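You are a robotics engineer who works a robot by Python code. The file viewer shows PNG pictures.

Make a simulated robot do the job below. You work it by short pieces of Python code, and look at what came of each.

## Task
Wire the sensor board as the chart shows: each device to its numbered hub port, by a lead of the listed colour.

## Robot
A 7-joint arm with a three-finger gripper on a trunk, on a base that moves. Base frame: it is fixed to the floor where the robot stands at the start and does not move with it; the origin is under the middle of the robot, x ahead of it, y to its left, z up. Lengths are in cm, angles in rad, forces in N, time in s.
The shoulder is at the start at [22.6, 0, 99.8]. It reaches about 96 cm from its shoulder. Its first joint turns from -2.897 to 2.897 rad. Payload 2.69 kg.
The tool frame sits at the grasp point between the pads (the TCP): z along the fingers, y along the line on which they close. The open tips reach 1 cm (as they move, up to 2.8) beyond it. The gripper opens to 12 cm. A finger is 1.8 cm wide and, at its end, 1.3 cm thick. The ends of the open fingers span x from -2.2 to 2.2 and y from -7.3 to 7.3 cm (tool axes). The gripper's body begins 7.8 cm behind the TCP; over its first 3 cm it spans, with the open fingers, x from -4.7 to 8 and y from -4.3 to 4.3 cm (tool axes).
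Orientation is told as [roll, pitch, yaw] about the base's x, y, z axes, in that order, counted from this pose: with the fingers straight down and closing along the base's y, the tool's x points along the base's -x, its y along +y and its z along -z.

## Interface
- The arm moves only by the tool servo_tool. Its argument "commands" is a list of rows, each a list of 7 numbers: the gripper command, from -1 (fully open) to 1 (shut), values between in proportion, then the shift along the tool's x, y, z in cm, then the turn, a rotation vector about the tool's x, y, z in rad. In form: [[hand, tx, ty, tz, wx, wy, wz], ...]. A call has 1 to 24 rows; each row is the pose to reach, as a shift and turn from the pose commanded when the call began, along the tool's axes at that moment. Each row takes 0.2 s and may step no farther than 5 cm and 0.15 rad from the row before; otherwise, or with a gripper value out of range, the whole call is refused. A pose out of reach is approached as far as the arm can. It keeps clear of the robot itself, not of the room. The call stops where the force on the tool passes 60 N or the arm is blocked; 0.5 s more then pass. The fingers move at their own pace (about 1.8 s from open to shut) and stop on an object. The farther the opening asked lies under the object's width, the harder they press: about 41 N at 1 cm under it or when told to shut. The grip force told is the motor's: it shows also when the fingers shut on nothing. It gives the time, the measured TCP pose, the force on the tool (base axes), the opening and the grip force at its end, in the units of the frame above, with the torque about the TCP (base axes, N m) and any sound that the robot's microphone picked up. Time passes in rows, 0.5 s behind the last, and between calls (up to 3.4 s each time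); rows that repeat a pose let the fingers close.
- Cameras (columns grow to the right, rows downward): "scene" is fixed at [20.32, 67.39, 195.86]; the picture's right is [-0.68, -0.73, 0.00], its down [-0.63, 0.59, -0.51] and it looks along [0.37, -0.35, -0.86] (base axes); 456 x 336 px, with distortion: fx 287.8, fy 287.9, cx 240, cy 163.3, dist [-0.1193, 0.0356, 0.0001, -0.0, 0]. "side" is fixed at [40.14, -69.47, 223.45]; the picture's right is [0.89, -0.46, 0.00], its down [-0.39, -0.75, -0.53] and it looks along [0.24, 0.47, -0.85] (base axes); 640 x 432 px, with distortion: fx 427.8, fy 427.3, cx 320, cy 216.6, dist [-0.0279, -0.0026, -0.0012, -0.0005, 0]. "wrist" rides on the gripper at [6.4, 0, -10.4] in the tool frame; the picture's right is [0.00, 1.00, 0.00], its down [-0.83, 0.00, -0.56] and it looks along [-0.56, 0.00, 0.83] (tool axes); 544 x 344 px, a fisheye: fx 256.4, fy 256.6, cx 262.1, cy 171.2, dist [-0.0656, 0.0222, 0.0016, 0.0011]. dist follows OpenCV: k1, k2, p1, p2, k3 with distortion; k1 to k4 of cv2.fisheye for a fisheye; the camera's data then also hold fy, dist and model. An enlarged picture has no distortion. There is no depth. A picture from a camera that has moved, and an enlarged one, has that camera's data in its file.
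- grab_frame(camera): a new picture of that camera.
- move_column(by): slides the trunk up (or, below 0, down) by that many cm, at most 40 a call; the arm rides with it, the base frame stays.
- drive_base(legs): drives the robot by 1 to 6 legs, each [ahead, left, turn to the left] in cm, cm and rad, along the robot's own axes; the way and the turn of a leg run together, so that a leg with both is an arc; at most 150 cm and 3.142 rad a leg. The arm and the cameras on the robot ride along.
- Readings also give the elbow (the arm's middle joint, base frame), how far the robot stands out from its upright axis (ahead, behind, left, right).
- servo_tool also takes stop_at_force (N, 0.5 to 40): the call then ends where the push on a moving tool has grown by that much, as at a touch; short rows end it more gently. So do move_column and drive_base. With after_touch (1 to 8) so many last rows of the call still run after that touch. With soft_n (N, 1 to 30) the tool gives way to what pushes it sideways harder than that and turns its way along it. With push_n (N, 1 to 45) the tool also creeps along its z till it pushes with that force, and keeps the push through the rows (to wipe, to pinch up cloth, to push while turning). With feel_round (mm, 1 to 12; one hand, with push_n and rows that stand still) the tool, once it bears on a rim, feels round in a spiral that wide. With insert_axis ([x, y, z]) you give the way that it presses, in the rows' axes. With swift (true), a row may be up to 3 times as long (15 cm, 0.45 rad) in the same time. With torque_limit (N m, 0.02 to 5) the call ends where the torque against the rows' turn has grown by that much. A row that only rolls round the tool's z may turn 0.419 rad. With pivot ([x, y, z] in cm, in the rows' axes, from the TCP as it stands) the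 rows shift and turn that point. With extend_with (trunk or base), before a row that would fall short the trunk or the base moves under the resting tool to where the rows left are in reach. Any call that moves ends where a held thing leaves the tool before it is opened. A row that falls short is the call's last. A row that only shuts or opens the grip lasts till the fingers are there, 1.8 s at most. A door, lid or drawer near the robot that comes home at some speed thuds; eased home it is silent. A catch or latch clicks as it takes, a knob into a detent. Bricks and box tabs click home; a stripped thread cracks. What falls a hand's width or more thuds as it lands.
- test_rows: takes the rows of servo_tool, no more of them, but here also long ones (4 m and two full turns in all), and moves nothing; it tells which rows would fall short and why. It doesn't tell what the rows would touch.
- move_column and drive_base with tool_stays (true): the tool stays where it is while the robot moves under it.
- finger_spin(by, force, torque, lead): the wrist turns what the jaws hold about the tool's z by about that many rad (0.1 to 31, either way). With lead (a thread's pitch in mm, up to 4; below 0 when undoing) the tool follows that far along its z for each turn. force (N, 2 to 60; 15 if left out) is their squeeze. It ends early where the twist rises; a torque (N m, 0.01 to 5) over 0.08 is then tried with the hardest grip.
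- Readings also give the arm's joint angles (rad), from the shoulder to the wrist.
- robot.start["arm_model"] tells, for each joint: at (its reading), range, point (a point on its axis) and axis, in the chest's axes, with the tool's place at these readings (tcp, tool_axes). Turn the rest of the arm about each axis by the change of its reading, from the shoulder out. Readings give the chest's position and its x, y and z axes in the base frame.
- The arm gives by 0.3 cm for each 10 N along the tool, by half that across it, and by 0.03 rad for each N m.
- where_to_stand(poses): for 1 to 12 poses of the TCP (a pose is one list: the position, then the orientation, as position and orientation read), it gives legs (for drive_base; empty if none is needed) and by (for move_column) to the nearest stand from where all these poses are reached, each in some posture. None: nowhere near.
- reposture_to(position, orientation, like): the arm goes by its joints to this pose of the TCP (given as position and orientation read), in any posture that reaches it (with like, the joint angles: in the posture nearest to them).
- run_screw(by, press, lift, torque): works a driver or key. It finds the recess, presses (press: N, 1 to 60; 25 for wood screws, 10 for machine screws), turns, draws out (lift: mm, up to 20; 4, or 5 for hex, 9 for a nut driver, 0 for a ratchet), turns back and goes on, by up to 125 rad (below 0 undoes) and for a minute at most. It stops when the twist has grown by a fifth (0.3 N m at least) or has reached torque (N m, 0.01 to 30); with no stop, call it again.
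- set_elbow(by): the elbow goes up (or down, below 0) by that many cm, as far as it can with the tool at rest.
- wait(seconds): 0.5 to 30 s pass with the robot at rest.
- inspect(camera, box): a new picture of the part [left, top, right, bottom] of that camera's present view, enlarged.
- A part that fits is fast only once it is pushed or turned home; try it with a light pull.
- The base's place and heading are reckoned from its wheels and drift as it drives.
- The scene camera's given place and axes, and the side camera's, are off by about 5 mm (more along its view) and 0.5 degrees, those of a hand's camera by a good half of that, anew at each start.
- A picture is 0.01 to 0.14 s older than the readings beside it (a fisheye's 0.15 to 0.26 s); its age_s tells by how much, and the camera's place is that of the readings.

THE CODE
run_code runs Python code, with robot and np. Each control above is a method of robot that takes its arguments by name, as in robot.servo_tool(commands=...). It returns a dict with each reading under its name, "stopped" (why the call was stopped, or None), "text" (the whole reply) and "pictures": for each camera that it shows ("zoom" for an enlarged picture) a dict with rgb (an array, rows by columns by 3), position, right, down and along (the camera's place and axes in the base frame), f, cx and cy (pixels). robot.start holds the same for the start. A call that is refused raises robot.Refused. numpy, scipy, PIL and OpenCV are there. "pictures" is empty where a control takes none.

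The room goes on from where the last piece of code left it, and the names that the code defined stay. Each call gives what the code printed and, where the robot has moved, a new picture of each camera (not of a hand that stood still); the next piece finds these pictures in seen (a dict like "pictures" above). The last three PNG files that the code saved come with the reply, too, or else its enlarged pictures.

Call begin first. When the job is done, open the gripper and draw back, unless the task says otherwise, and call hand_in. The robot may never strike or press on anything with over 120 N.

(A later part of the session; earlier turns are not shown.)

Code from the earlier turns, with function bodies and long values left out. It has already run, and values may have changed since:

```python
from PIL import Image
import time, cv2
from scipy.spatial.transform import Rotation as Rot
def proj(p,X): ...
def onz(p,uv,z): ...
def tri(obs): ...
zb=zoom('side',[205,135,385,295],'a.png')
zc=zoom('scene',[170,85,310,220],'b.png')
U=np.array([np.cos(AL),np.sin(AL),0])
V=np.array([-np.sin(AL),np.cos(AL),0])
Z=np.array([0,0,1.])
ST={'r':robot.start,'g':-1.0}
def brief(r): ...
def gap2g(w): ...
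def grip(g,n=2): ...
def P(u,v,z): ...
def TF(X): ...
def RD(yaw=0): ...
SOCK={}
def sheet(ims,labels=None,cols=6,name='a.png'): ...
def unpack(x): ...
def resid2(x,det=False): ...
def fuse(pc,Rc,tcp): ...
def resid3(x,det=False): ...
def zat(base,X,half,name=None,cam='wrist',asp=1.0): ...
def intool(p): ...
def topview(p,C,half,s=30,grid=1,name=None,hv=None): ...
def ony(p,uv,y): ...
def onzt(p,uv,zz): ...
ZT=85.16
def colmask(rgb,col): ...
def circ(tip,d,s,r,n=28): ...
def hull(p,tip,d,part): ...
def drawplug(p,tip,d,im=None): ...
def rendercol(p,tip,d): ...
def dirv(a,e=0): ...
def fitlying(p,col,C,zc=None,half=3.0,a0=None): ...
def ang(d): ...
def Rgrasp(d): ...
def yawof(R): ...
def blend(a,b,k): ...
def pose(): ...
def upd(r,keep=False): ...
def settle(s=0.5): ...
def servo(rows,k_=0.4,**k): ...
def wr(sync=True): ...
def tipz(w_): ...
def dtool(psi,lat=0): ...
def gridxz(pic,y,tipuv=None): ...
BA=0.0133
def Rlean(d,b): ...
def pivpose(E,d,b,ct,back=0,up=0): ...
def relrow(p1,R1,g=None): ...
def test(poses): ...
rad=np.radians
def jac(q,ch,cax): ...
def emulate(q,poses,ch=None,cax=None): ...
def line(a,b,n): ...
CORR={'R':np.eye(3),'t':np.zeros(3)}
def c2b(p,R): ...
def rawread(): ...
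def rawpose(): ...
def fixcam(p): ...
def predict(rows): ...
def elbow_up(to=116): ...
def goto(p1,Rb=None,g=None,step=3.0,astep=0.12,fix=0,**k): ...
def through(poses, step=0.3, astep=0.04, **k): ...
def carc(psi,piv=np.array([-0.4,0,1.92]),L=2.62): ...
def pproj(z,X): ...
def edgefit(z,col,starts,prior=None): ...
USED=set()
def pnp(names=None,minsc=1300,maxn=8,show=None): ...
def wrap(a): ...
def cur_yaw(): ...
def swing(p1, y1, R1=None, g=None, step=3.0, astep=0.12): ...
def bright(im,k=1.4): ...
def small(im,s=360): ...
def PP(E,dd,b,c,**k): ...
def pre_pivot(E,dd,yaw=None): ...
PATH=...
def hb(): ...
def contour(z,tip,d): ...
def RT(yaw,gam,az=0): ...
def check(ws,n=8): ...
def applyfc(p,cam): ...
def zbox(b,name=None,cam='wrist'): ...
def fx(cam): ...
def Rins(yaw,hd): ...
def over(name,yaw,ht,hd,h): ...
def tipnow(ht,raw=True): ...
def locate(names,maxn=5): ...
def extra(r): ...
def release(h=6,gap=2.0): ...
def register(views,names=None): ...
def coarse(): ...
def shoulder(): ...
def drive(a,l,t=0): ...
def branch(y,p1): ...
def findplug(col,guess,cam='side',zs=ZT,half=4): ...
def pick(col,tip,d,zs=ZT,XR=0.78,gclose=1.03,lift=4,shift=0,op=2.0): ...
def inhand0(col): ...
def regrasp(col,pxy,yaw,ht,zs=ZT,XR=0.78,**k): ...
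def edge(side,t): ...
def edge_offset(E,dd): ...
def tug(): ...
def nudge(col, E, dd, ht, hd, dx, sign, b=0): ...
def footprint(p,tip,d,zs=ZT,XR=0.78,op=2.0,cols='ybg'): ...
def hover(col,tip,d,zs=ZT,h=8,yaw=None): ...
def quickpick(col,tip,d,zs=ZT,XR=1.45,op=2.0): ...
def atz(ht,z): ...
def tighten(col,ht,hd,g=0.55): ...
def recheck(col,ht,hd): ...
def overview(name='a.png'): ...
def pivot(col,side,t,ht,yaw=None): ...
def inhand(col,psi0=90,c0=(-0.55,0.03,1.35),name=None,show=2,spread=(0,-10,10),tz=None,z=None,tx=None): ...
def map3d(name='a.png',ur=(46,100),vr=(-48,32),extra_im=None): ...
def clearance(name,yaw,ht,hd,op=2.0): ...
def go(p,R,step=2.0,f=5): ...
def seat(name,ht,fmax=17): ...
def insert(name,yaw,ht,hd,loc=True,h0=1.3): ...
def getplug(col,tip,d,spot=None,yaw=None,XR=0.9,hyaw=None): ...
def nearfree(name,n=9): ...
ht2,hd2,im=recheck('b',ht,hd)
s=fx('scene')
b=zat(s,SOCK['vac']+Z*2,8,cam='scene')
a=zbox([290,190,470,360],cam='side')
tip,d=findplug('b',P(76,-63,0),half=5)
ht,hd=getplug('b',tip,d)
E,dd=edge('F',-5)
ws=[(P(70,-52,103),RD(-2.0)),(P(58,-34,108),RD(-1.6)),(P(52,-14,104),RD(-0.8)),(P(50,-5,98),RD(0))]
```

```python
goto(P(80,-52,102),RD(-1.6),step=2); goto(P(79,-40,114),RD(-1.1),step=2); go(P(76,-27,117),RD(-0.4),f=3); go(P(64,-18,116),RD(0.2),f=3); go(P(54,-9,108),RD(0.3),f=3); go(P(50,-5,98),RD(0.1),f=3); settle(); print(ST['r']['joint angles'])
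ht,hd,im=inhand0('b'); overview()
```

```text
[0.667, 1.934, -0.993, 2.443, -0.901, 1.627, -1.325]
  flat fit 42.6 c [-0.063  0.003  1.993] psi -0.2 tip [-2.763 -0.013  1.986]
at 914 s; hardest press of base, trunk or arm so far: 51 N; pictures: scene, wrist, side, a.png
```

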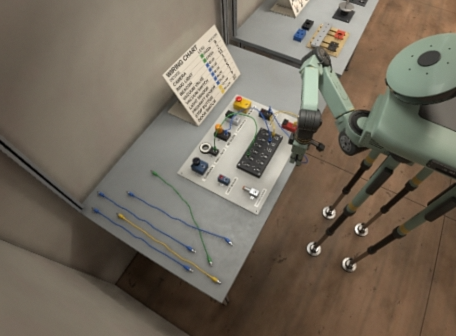

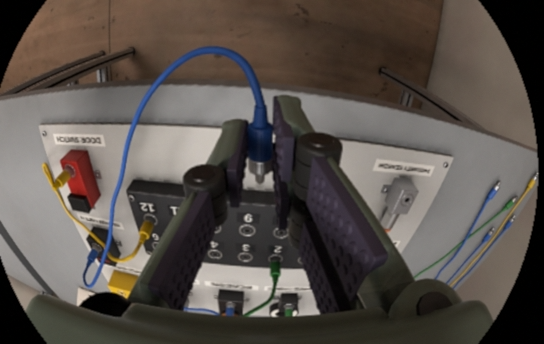

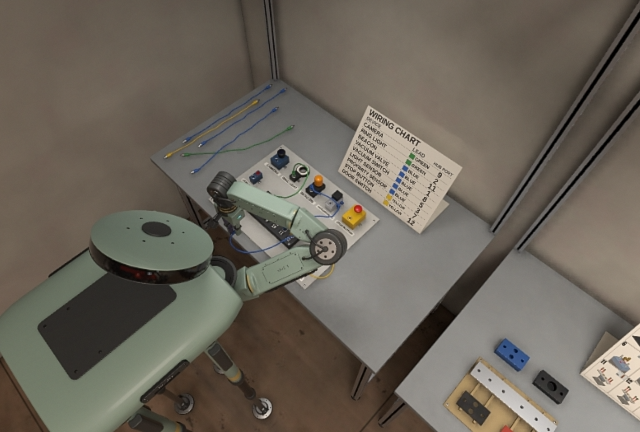

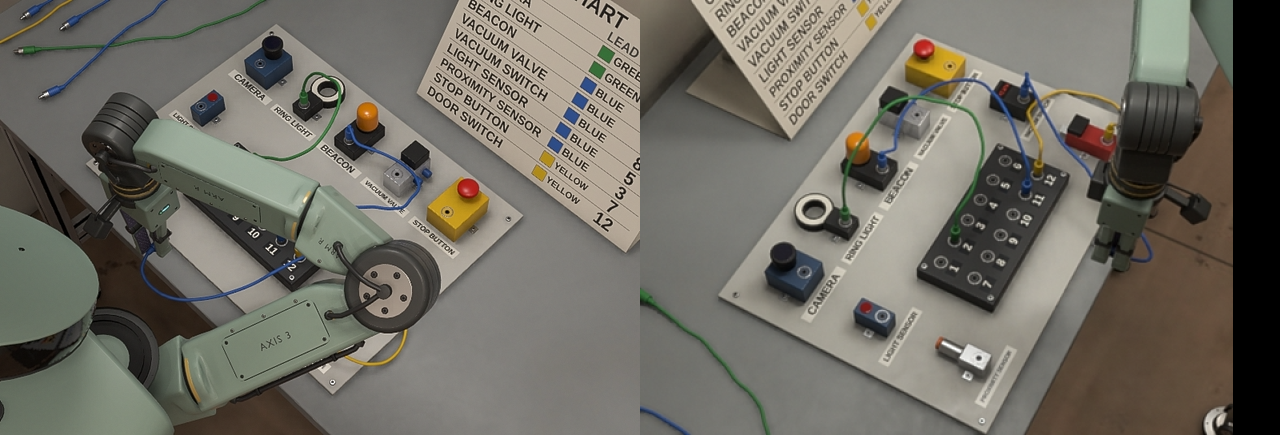

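```python
ht,hd=pivot('b','F',-5,ht,yaw=BA)
ht,hd,im=tighten('b',ht,hd)
print([(y,float(clearance('8',y,ht,hd))) for y in (0,0.3,0.6,0.9)])
```

```text
edge off 0.22 strength 0.08 elbow 112.71
  fit 33.2 c [-0.576  0.021  1.404] psi 66.1 lat -0.1 tip [-1.672  0.015  3.872]
xe -1.02 target 76 dx 0.18
forces [[-6.8, -1.3, 2.7], [-4.5, 0.7, -0.7], [-2.1, -0.2, -1.2], [-1.7, -0.4, -1.2]] 1.28 10.1
  fit 34.0 c [-0.779  0.021  1.438] psi 76.5 lat -0.1 tip [-1.407  0.015  4.064]
  fit 32.8 c [-0.766  0.02   1.413] psi 76.3 lat -0.4 tip [-1.405  0.001  4.037]
gap 1.28 23.0
[(0, 2.51), (0.3, 2.88), (0.6, 2.98), (0.9, 2.4)]
at 936 s; hardest press of base, trunk or arm so far: 51 N; pictures: scene, wrist, side, a.png
```

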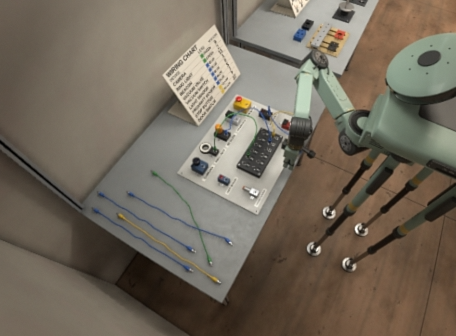

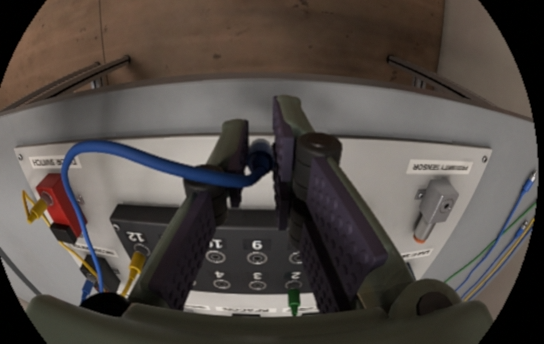

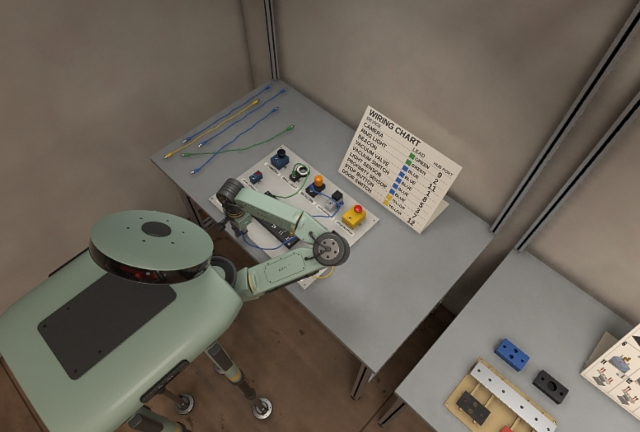

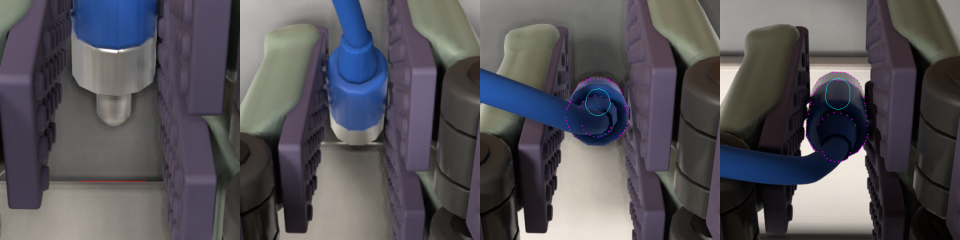

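```python
go(P(56,-3,96),RD(0.4)); go(*over('8',0.6,ht,hd,2.5),step=1.5); settle()
insert('8',0.6,ht,hd); release(10)
go(P(60,6,106),RD(0.2)); goto(P(56,16,110),RD(-1.0),g=gap2g(3.5)); settle(); overview()
```

```text
pnp n 4 dpos(uvz) [ 0.045 -0.039  0.041] drot mrad [ 1.763 -0.593  0.497] rms 0.37
first stop [-0.5, 0.2, -1.1] [-0.111 -0.054 -0.559] []
  >> heard: snap
pushed [-1.34, -2.51, 1.7] [ 0.084  0.148 -1.22 ] snap True
tug [0.03, -0.01, -3.6] []
released [-0.1, -0.5, 0.6] None
at 967 s; hardest press of base, trunk or arm so far: 51 N; pictures: scene, wrist, side, a.png
```

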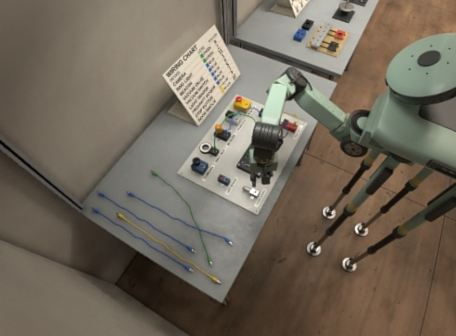

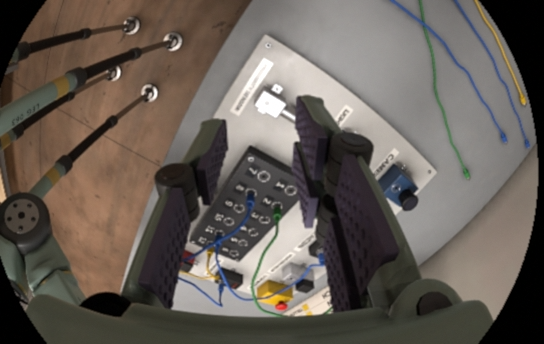

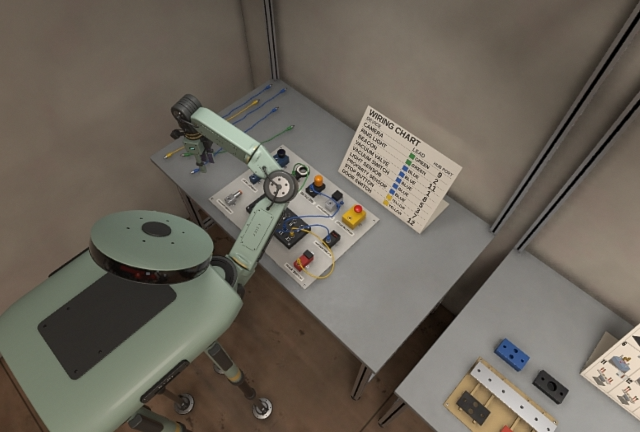

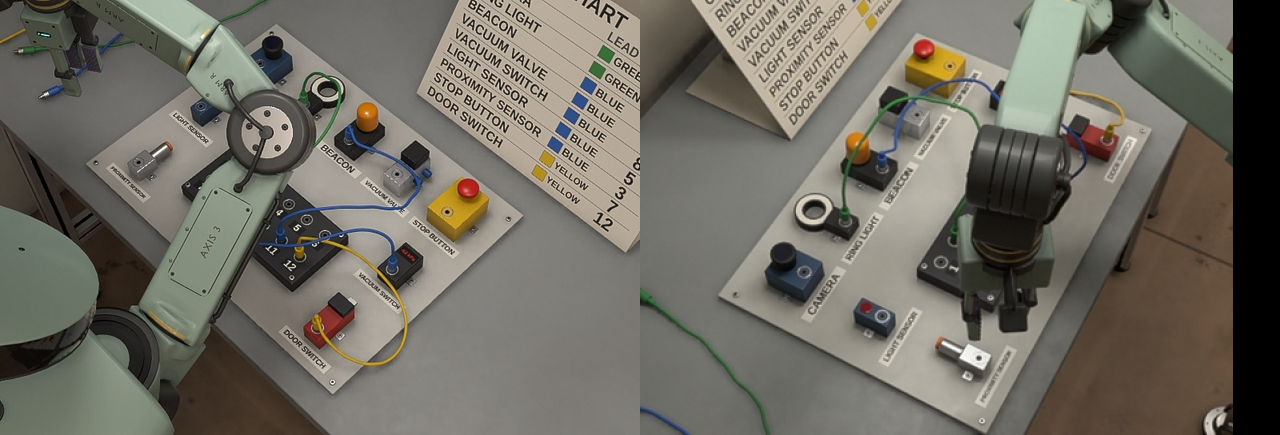

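```python
goto(P(54,-2,114),RD(-1.0)); drive(0,28)
def register(views,names=None):
    A=[]
    for k,(p,y) in enumerate(views):
        swing(p,y,g=-1); settle()
        if k==0: coarse()
        o=pnp(names,maxn=8)
        if o is None: continue
        x,pt=o; g=1/(len(A)+1); A.append(x)
        dR=Rot.from_rotvec([0,0,x[5]*g]).as_matrix(); CORR['t']=dR@(CORR['t']-pt)+pt+x[:3]*g; CORR['R']=dR@CORR['R']; ST['est']=rawpose()
register([(P(66,14,108),-1.3),(P(56,6,110),-0.3),(P(62,-4,113),0.0)])
w=wr(); z=zat(w,P(72,-7,90),19); topview(z,P(72,-7,88.4),17,s=22,grid=0,name='a.png',hv=24);
```

```text
drive None [6.43, 8.19, 0.33] shoulder [ 31.361   5.873 102.866]
coarse n 6 shift [-0.     0.053  0.   ] rot -0.0009 res 0.01
pnp n 8 dpos(uvz) [ 0.015  0.011 -0.001] drot mrad [-0.622  0.444 -0.111] rms 0.11
pnp n 8 dpos(uvz) [-0.18   0.071 -0.074] drot mrad [-0.47   0.782  2.262] rms 0.09
pnp n 8 dpos(uvz) [ 0.036 -0.066  0.016] drot mrad [-0.744 -0.199 -0.733] rms 0.12
at 978 s; hardest press of base, trunk or arm so far: 51 N; pictures: scene, wrist, side, a.png
```

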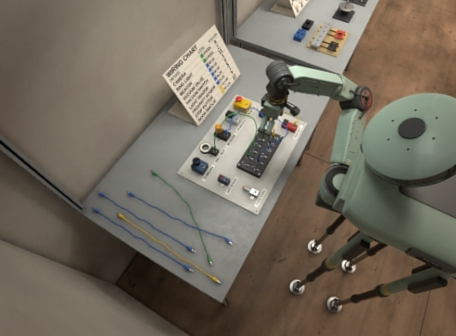

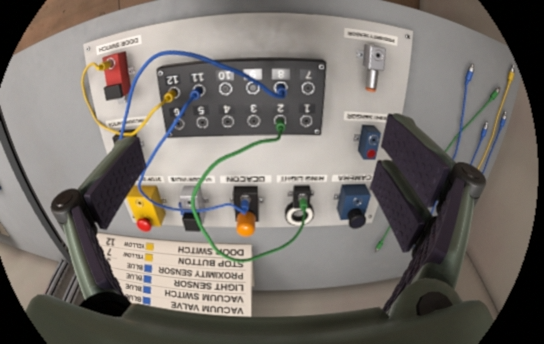

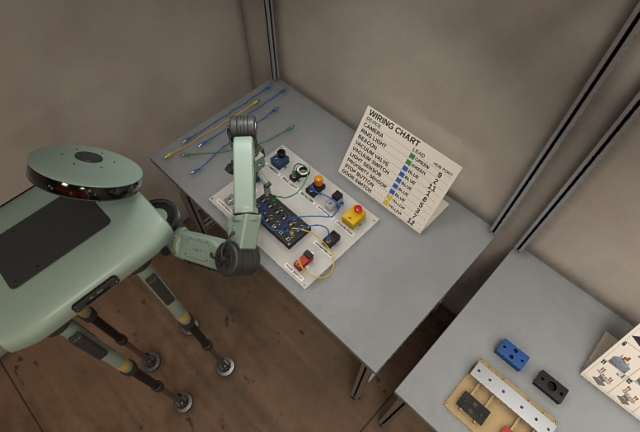

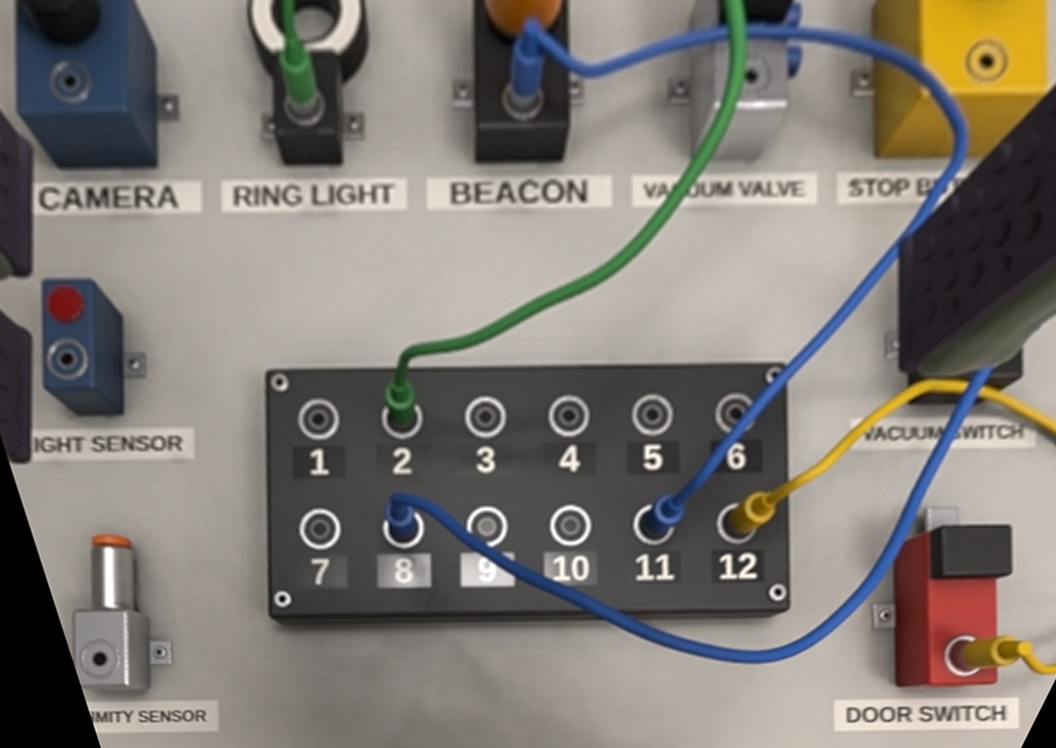

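```python
EMIN=108
tip,d=findplug('b',P(58,34.5,0),cam='scene')
goto(P(58,20,110),RD(-1.3),g=gap2g(4))
ht,hd=getplug('b',tip,d)
goto(P(60,28,94),RD(-2.4),step=2)
ht,hd=pivot('b','L',66,ht,yaw=-1.57+BA)
ht,hd,im=tighten('b',ht,hd)
```

```text
find [56.312 35.245 85.81 ] 2.93 0.86
hover [56.374 35.258 85.81 ] 2.934 0.91 {'rear': 0.0, 'front': 0.0, 'thumb': 0.0} q7 2.023
touch at 2.52 [-0.6, -0.5, 0.0] True
 at table: ex -0.02 ey 0.02 dang -0.00 q 0.95
closed 1.27 10.1 [0.1, 0.1, 2.4]
lifted 1.27 10.1 [-0.3, 1.2, -0.3]
  flat fit 37.2 c [-0.02   0.009  1.99 ] psi 1.8 tip [-2.719  0.043  2.075]
edge off 0.05 strength 0.18 elbow 113.49
  fit 30.5 c [-0.389  0.024  1.412] psi 61.6 lat 2.0 tip [-1.671  0.118  3.787]
xe -0.92 target 76 dx 0.26
forces [[-2.9, 6.0, -0.5], [-1.1, 3.6, -0.1], [-0.2, 2.9, 0.9], [-0.2, 1.3, -0.1]] 1.32 11.0
  fit 27.9 c [-0.604  0.     1.515] psi 73.4 lat 0.5 tip [-1.377  0.026  4.102]
  fit 26.3 c [-0.608  0.006  1.519] psi 73.4 lat 1.3 tip [-1.38   0.069  4.106]
gap 1.32 23.1
at 1028 s; hardest press of base, trunk or arm so far: 51 N; pictures: scene, wrist, side, a.png
```

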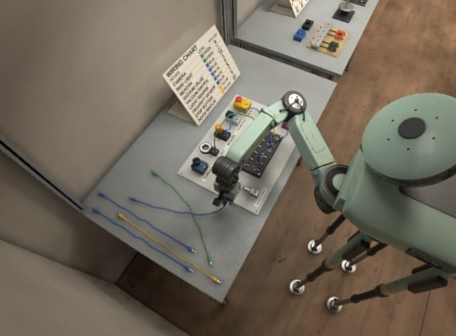

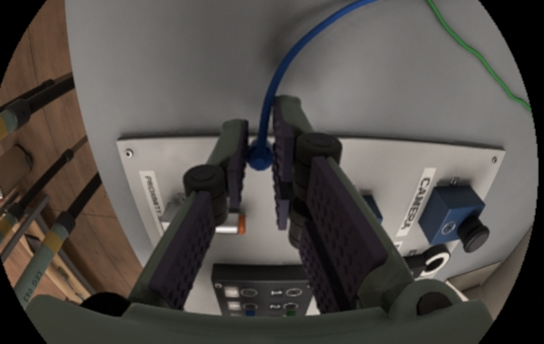

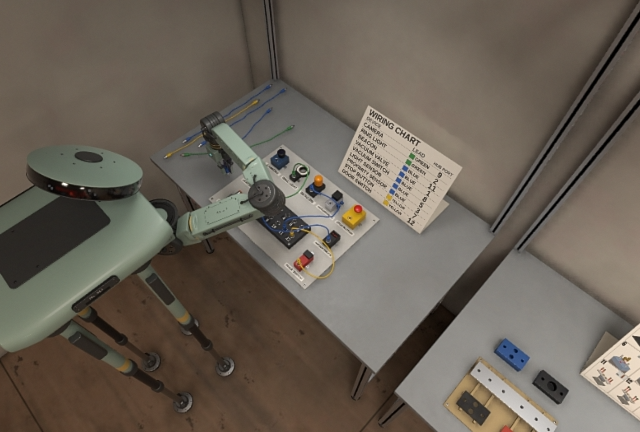

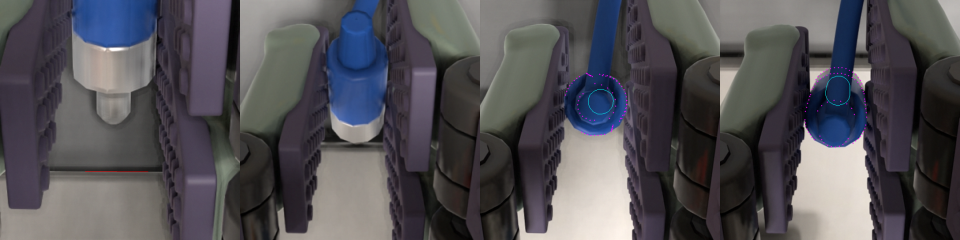

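```python
goto(P(56,26,100),RD(-2.2),step=2); goto(P(47,27,108),RD(-2.6),step=2); settle()
t1,d1,im1=recheck('b',ht,hd)
goto(P(56,22,103),RD(-1.5),step=2); go(P(68,15,98),RD(-0.9)); go(*over('light',-0.8,ht,hd,2.5),step=1.5); settle()
t2,d2,im2=recheck('b',ht,hd)
b=zbox([85,150,245,300],cam='scene'); sheet([small(im1,334),small(im2,334),b['rgb']])
```

```text
fit 25.5 c [-0.605  0.001  1.525] psi 73.4 lat 1.3 tip [-1.377  0.064  4.112]
gap 1.32 23.3
  fit 26.6 c [-0.604  0.008  1.519] psi 73.3 lat 1.3 tip [-1.38   0.068  4.104]
gap 1.32 22.9
at 1045 s; hardest press of base, trunk or arm so far: 51 N; pictures: scene, wrist, side, a.png
```

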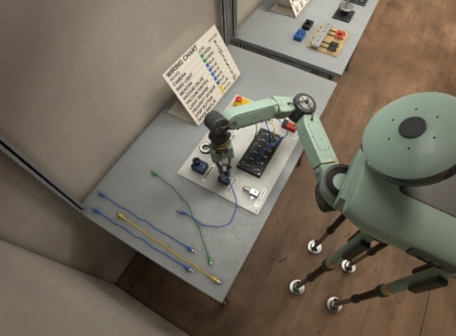

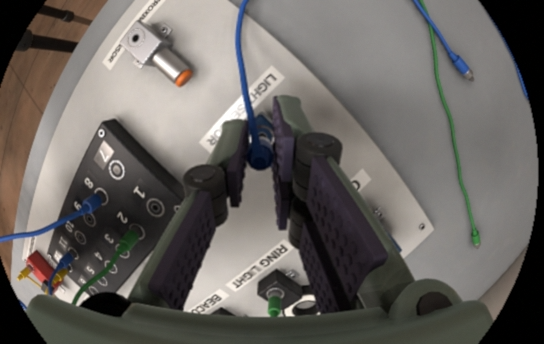

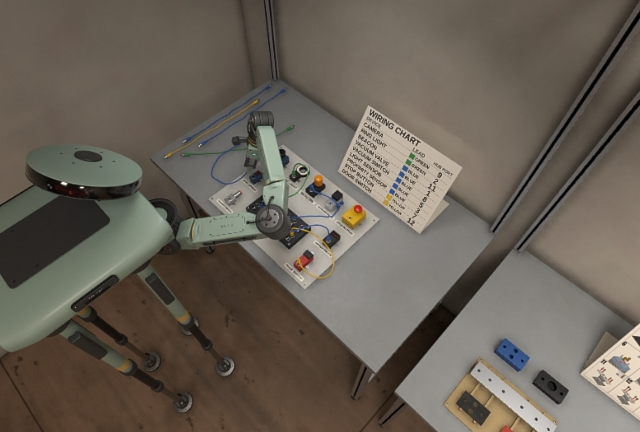

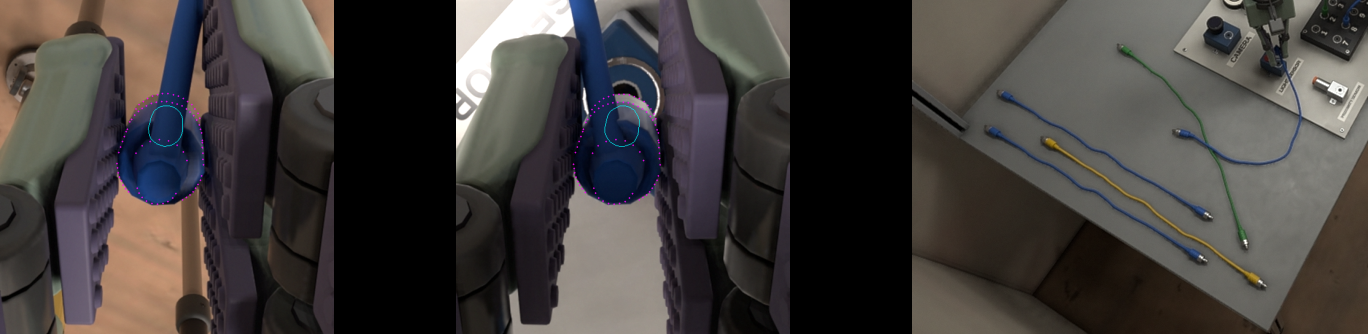

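```python
ht=np.array([-1.38,0.04,4.1]); hd=dtool(rad(73.4),rad(0.6))
insert('light',-0.8,ht,hd); release(10)
go(P(76,26,104),RD(-0.6)); settle()
tip,d=findplug('b',P(82,33,0),cam='scene',half=5)
tip,d,q,im0=hover('b',tip,d); b=zbox([125,140,265,280],cam='scene'); sheet([small(im0,334),b['rgb']])
```

```text
pnp n 4 dpos(uvz) [-0.006  0.004  0.09 ] drot mrad [ 0.198  0.377 -0.76 ] rms 0.10
first stop [0.1, 0.3, -2.1] [-0.02  -0.074 -0.584] []
  >> heard: snap
pushed [0.35, 0.86, 2.44] [-0.001 -0.157 -1.145] snap True
tug [0.17, -0.01, -5.58] []
released [-0.3, 0.1, 0.5] None
find [83.823 34.887 85.81 ] 0.26 0.83
hover [83.756 34.872 85.81 ] 0.259 0.92 {'rear': 0.0, 'front': 0.0, 'thumb': 0.0} q7 -2.149
at 1076 s; hardest press of base, trunk or arm so far: 51 N; pictures: scene, wrist, side, a.png
```

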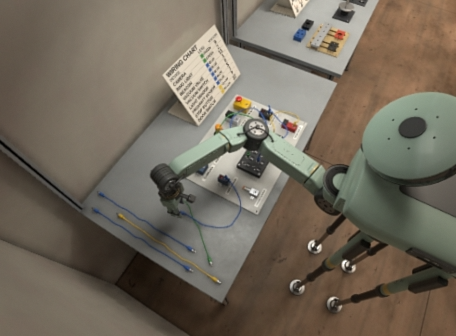

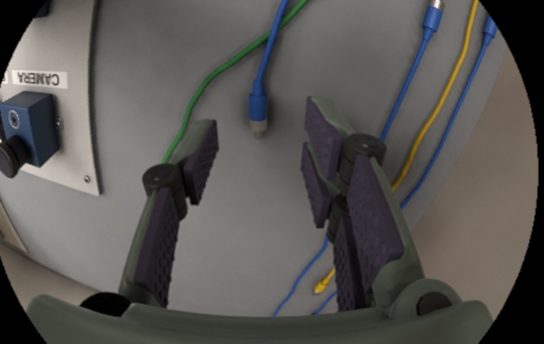

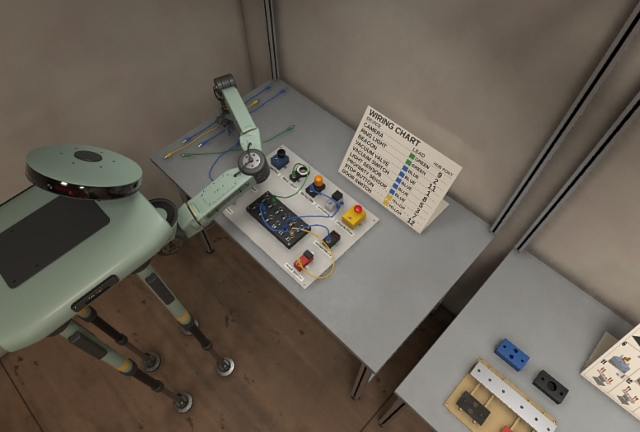

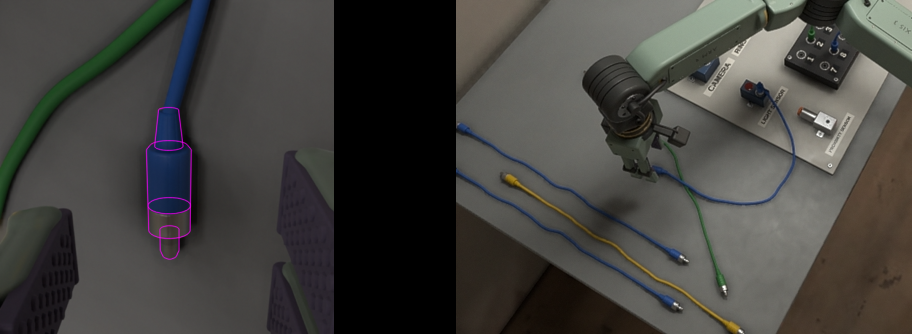

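```python
im1=pick('b',tip,d,XR=0.9); settle(); ht,hd,im2=inhand0('b')
goto(P(80,28,93),RD(-0.8),step=2)
ht,hd=pivot('b','L',78.3,ht,yaw=-1.57+BA)
ht,hd,im=tighten('b',ht,hd)
print([(y,float(clearance('5',y,ht,hd))) for y in (-0.5,-1.0,-1.3,-1.57,-1.9,-2.3,-2.8)])
```

```text
touch at 2.66 [-0.7, -0.4, 0.5] True
 at table: ex 0.06 ey 0.19 dang 0.00 q 0.95
closed 1.28 8.7 [-0.6, -0.3, 2.1]
lifted 1.28 8.0 [0.1, 0.0, -0.1]
  flat fit 35.9 c [0.029 0.005 1.996] psi -0.6 tip [-2.671  0.046  1.968]
edge off 0.08 strength 0.16 elbow 112.11
  fit 31.2 c [-0.45   0.073  1.396] psi 58.3 lat 2.0 tip [-1.867  0.168  3.692]
xe -1.07 target 76 dx 0.29
forces [[-2.6, 5.0, -0.6], [-1.5, 3.2, 0.5], [-0.5, 3.1, 0.4], [-1.5, 2.3, -0.5]] 1.28 9.4
  fit 34.3 c [-0.724  0.02   1.412] psi 76.9 lat 0.2 tip [-1.334  0.03   4.042]
  fit 33.5 c [-0.701  0.017  1.372] psi 76.9 lat -0.0 tip [-1.315  0.016  4.001]
gap 1.28 22.9
[(-0.5, 1.86), (-1.0, 1.43), (-1.3, 1.86), (-1.57, 2.03), (-1.9, 2.0), (-2.3, 2.46), (-2.8, 2.92)]
at 1109 s; hardest press of base, trunk or arm so far: 51 N; pictures: scene, wrist, side, a.png
```

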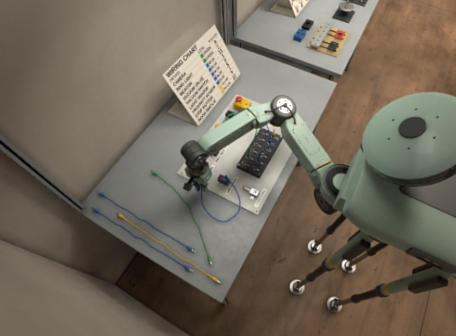

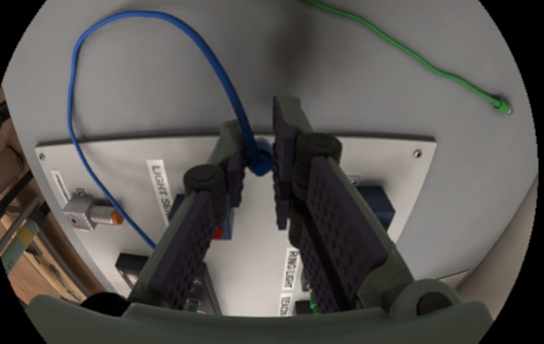

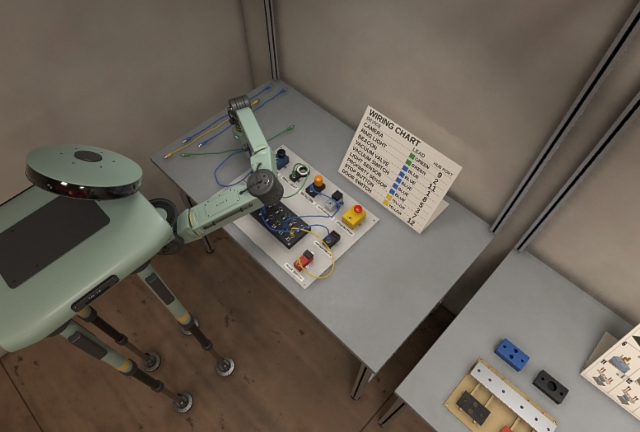

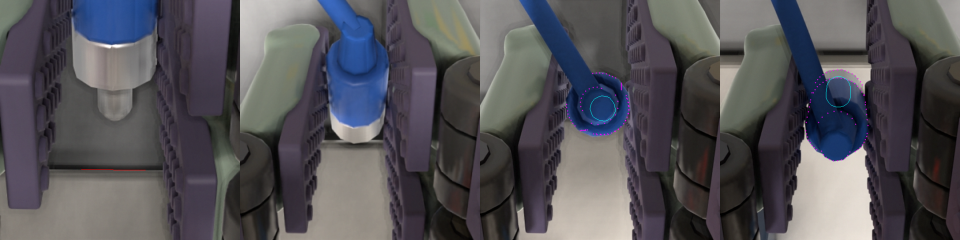

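```python
ht=atz(ht,4.05)
goto(P(72,28,98),RD(-1.2),step=2); goto(P(58,22,104),RD(-0.4),step=2); go(P(54,4,109),RD(-0.2),f=3); go(P(64,-10,109),RD(-0.6),f=3); go(*over('5',-0.8,ht,hd,14),f=3); go(*over('5',-0.8,ht,hd,2.5),step=1.5,f=3); r=settle(); print(r['mean force'])
t2,d2,im=recheck('b',ht,hd)
s=fx('scene'); b=zat(s,SOCK['5']+Z*3+V*6,16,cam='scene'); sheet([small(im,334),b['rgb']])
```

```text
[0.02, 0.25, -0.1]
  fit 37.3 c [-0.709  0.021  1.375] psi 77.0 lat 0.2 tip [-1.318  0.029  4.006]
gap 1.28 23.1
at 1137 s; hardest press of base, trunk or arm so far: 51 N; pictures: scene, wrist, side, a.png
```

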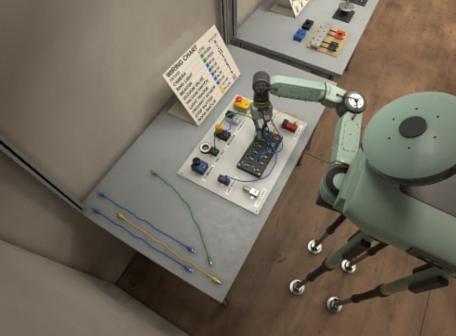

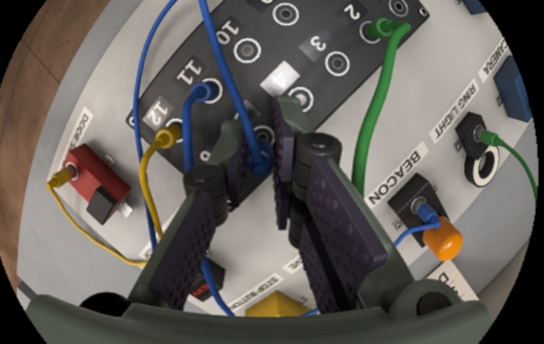

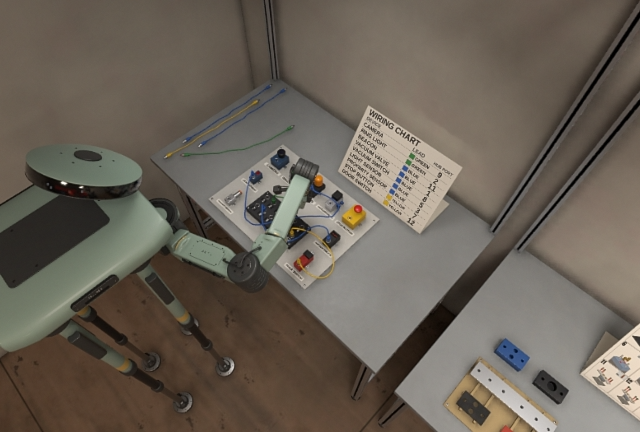

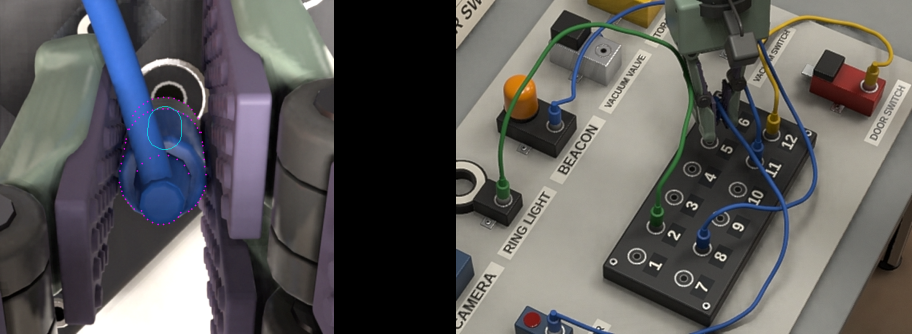

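```python
ht,hd=atz(t2,4.05),d2
insert('5',-0.8,ht,hd); release(19)
go(P(62,8,111),RD(-1.2)); goto(P(62,34,106),RD(-2.0),g=gap2g(3.5)); settle(); overview()
```

```text
pnp n 3 dpos(uvz) [-0.005 -0.105  0.071] drot mrad [-0.468 -0.095  0.047] rms 0.58
first stop [0.1, -1.2, 0.3] [-0.054 -0.079 -0.275] []
  >> heard: snap
pushed [0.73, -2.47, 12.42] [ 0.027 -0.067 -1.324] snap True
tug [0.44, -3.4, -1.6] []
released [1.4, 0.7, -0.2] None
at 1169 s; hardest press of base, trunk or arm so far: 51 N; pictures: scene, wrist, side, a.png
```

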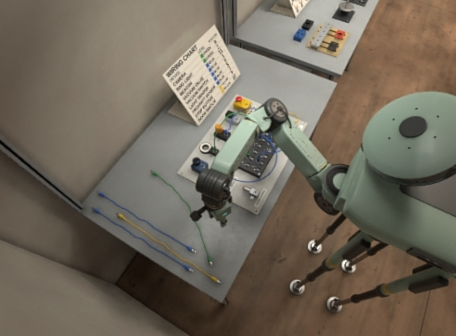

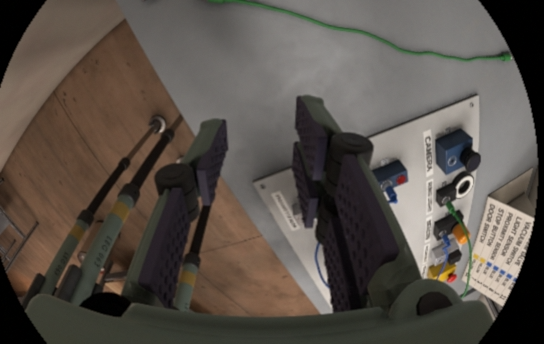

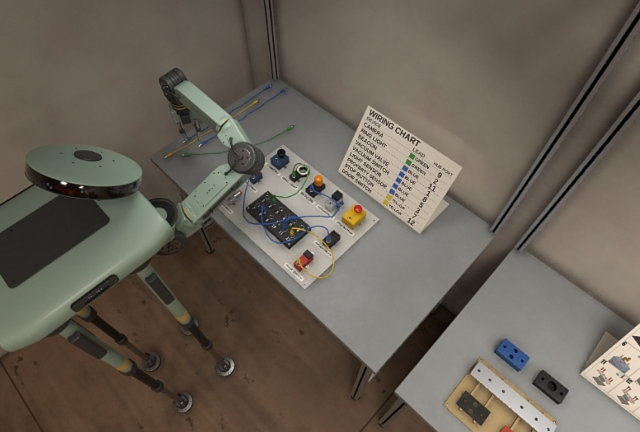

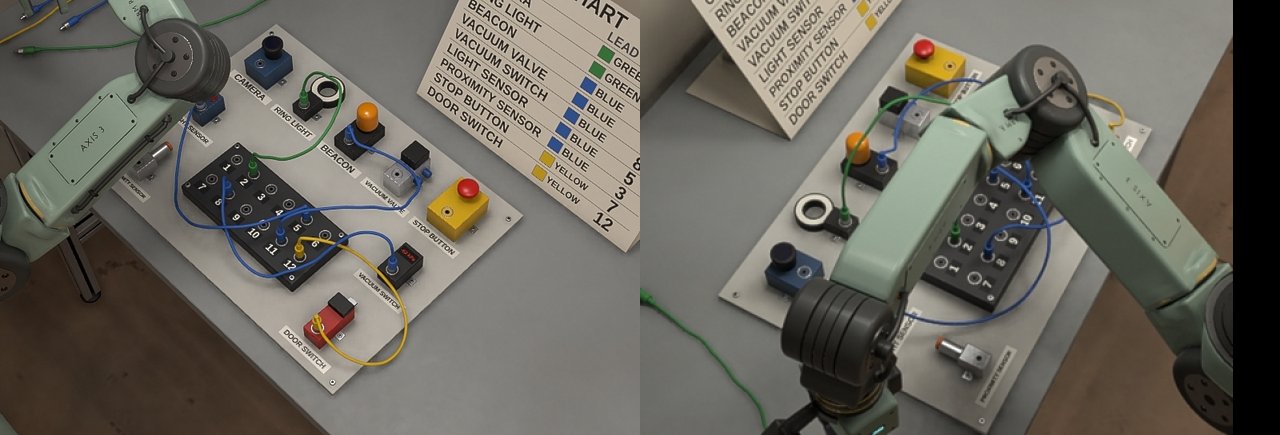

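```python
s=fx('scene'); 
for uv in [(117,285),(150,309),(185,334),(137,253)]: print(uv,TF(onz(s,uv,0)))
for uv in [(81,208),(222,303)]: print('table',TF(onz(s,uv,ZT)))
swing(P(62,36,104),-4.4); settle(); w=wr(); 
for v,c in ((54,(255,0,0)),(58,(0,255,0)),(62,(0,0,255)),(70,(255,255,0))):
    uv=proj(w,[P(u,v,0) for u in np.linspace(-20,110,40)]); cv2.polylines(w['rgb'],[uv.astype(np.int32)],False,c,1)
Image.fromarray(bright(cv2.resize(w['rgb'],None,fx=1.6,fy=1.6),1.3)).save('a.png')
```

```text
(117, 285) [121.524  78.121   0.   ]
(150, 309) [93.855 78.302  0.   ]
(185, 334) [66.854 78.702  0.   ]
(137, 253) [123.282  54.548   0.   ]
table [120.179  54.338  85.16 ]
table [49.383 55.074 85.16 ]
at 1174 s; hardest press of base, trunk or arm so far: 51 N; pictures: scene, wrist, side, a.png
```

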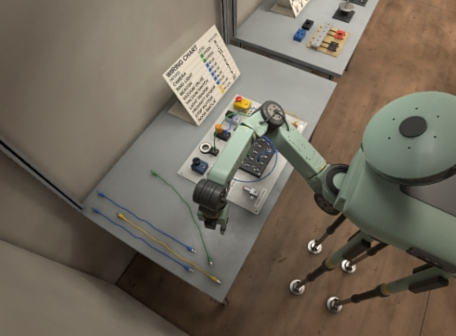

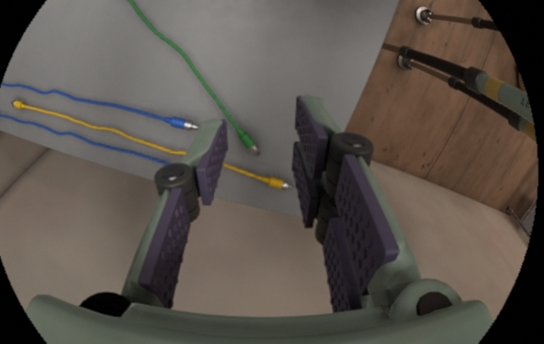

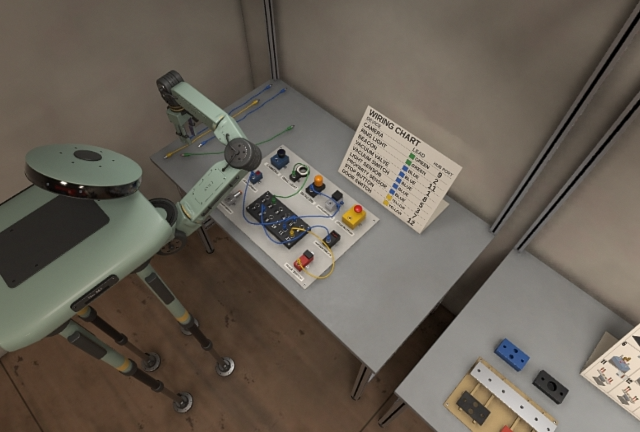

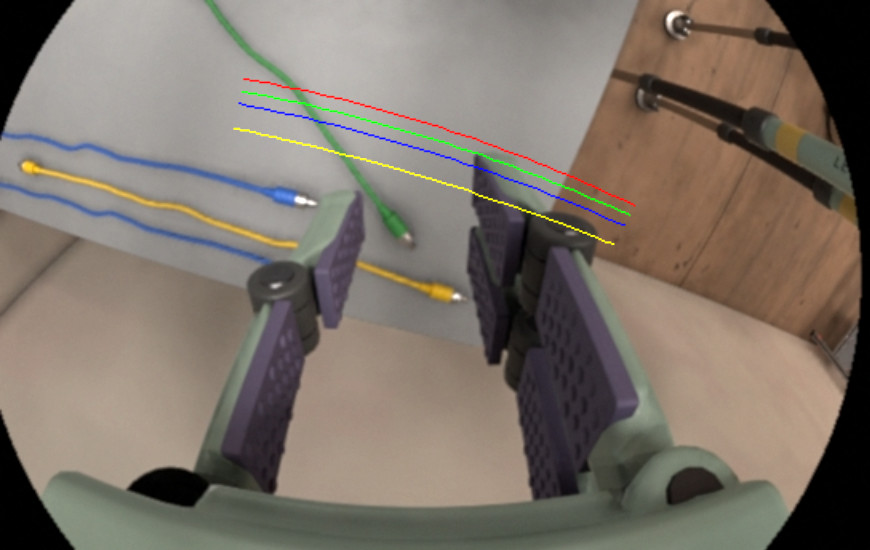

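```python
zb2=applyfc(dict(zb),'side'); zc2=applyfc(dict(zc),'scene'); OBST={}
for n,a_,b_,r_ in [('lens',(283,46),(121,188),1.5),('coil',(434,162),(203,73),2.0),('mush',(491,200),(225,35),1.6),('lamp',(384,118),(176,104),1.4)]:
    X,e=tri([(zb2,a_),(zc2,b_)]); OBST[n]=(X,r_); print(n,TF(X),e)
def clearance(name,yaw,ht,hd,op=2.0):
    p,R=over(name,yaw,ht,hd,-1.0); best=(9,'')
    boxes=[((0.39,2.2),(0.6,op/2+1.3),(-2.2,2.65)),((-2.2,-0.39),(0.6,op/2+1.3),(-2.2,2.65)),((-0.9,0.9),(-op/2-1.3,-0.6),(-2.2,2.65)),((-2.3,2.3),(0.9,3.1),(-3.6,-1.6)),((-1,1),(-3.1,-0.9),(-3.6,-1.6))]
    obs=[(n,SOCK[n]+np.outer(np.linspace(0,3.0,8),Z),0.65) for n in USED]+[(n,X+np.outer(np.linspace(-3,-0.5,6),Z),r_) for n,(X,r_) in OBST.items()]
    for n,pts,r_ in obs:
        c=(pts-p)@R
        for b in boxes:
            b=np.array(b); best=min(best,(round(float(np.linalg.norm(c-np.clip(c,b[:,0],b[:,1]),axis=1).min()-r_),2),n))
    return best
tip,d=findplug('g',P(61.5,44,0),cam='scene')
ht,hd=getplug('g',tip,d)
goto(P(62,34,95),RD(-3.0),step=2); goto(P(72,27,95),RD(-2.0),step=2)
ht,hd=pivot('g','L',78.3,ht,yaw=-1.57+BA)
ht,hd,im=tighten('g',ht,hd)
print([(y,clearance('camera',y,ht,hd)) for y in (0,-0.4,-0.8,-1.2,-1.57)])
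```

```text
lens [87.235 13.279 91.89 ] [0.112, 0.112]
coil [ 88.497 -16.662  90.956] [0.115, 0.115]
mush [ 89.263 -26.796  91.59 ] [0.014, 0.014]
lamp [88.431 -6.878 92.103] [0.034, 0.034]
find [59.096 46.175 85.81 ] 2.47 0.81
hover [59.166 46.041 85.81 ] 2.48 0.91 {'rear': 0.0, 'front': 0.0, 'thumb': 0.0} q7 2.456
touch at 2.61 [0.1, 0.5, 0.4] True
 at table: ex 0.21 ey 0.03 dang -0.00 q 0.92
 at table: ex -0.01 ey -0.06 dang -0.00 q 0.92
closed 1.3 8.6 [0.2, -0.8, 4.7]
lifted 1.3 8.7 [0.3, 0.7, -0.5]
  flat fit 38.7 c [0.014 0.014 2.013] psi 2.9 tip [-2.682  0.037  2.148]
edge off 0.02 strength 0.15 elbow 112.16
  >> stopped in row 5: the held thing left the tool; the commanded pose is now the measured one
Traceback (most recent call last):
  File "code97", line 16, in <module>
    ht,hd=pivot('g','L',78.3,ht,yaw=-1.57+BA)
          ~~~~~^^^^^^^^^^^^^^^^^^^^^^^^^^^^^^
  File "code69", line 14, in pivot
    r=through([PP(E,dd,*path[0],back=0.2,up=0.08),PP(E,dd,*path[0],back=-0.05,up=0.08),PP(E,dd,*path[1],back=-0.1,up=0.0),PP(E,dd,*path[2],back=-0.1,up=-0.05)],step=0.12); F=[r['force']]
  File "code29", line 56, in through
    raise RuntimeError('STOP '+r['stopped'])
RuntimeError: STOP stopped in row 5: the held thing left the tool; the commanded pose is now the measured one
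at 1209 s; hardest press of base, trunk or arm so far: 51 N; pictures: scene, wrist, side, a.png
```

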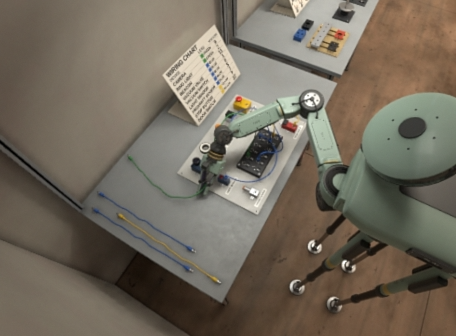

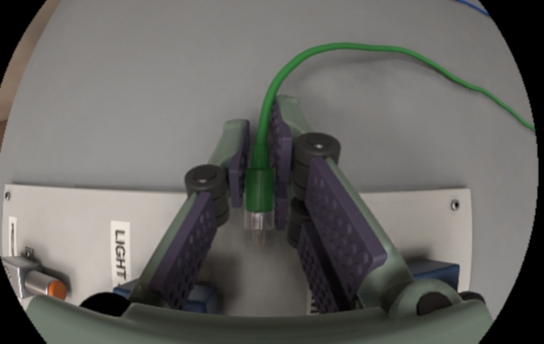

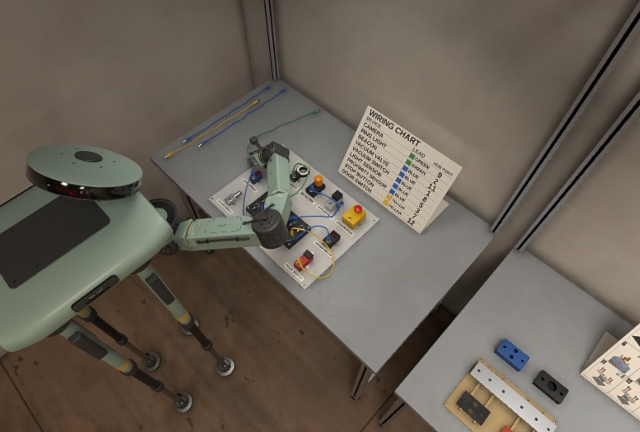

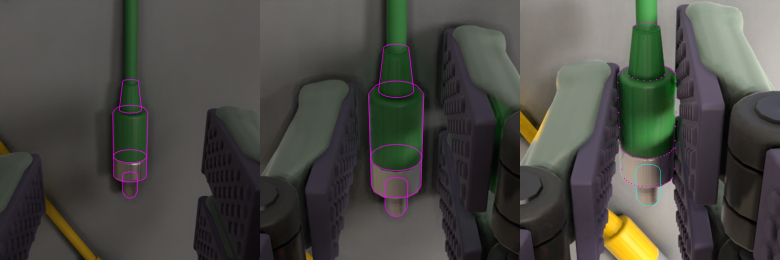

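```python
r=settle(); brief(r); print(TF(pose()[0]))
z=zbox([200,130,330,260]); s=fx('scene'); b=zat(s,pose()[0],8,cam='scene'); sheet([bright(small(z['rgb'],400)),bright(small(b['rgb'],400))])
```

```text
t 1209.1 pos [67.95, 44.4, 88.81] ori [-0.002, 0.788, -1.245] F [0.0, 0.3, 0.2] T [-0.01, 0.02, 0.02] gap 1.15 gf 3.7 stop None
[78.29  20.99  88.754]
at 1209 s; hardest press of base, trunk or arm so far: 51 N; pictures: scene, wrist, side, a.png
```

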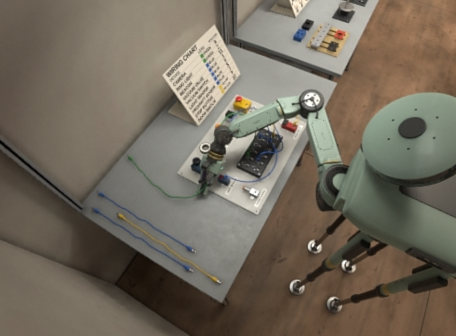

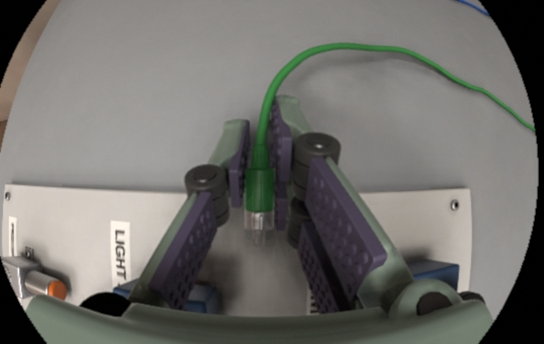

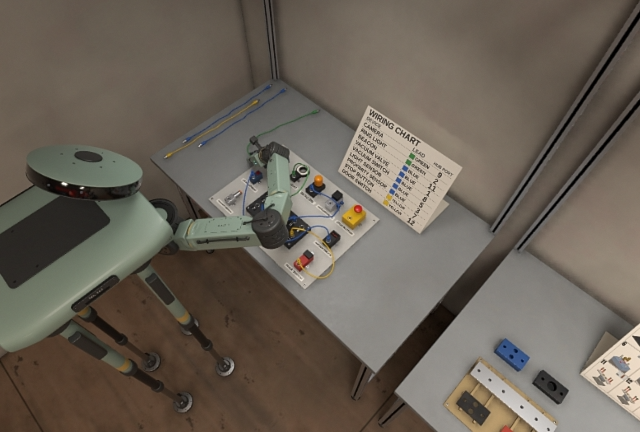

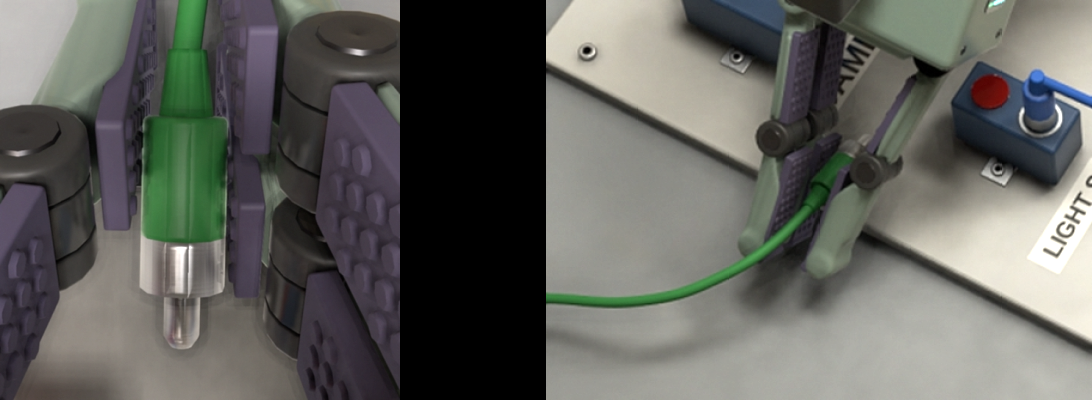

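```python
p,R=pose(); goto(p+Z*1.5+V*2,step=0.8); goto(P(72,33,89.6),step=1.2); goto(P(72,33,88.8),step=0.6)
grip(gap2g(3.2),3); p,R=pose(); goto(p+R@np.array([0,0,-5.]),step=1); goto(P(72,32,97),RD(-1.57)); settle(); w=wr()
topview(w,P(73,30,85.8),11,s=25,grid=2,name='a.png');
```

```text
at 1218 s; hardest press of base, trunk or arm so far: 51 N; pictures: scene, wrist, side, a.png
```

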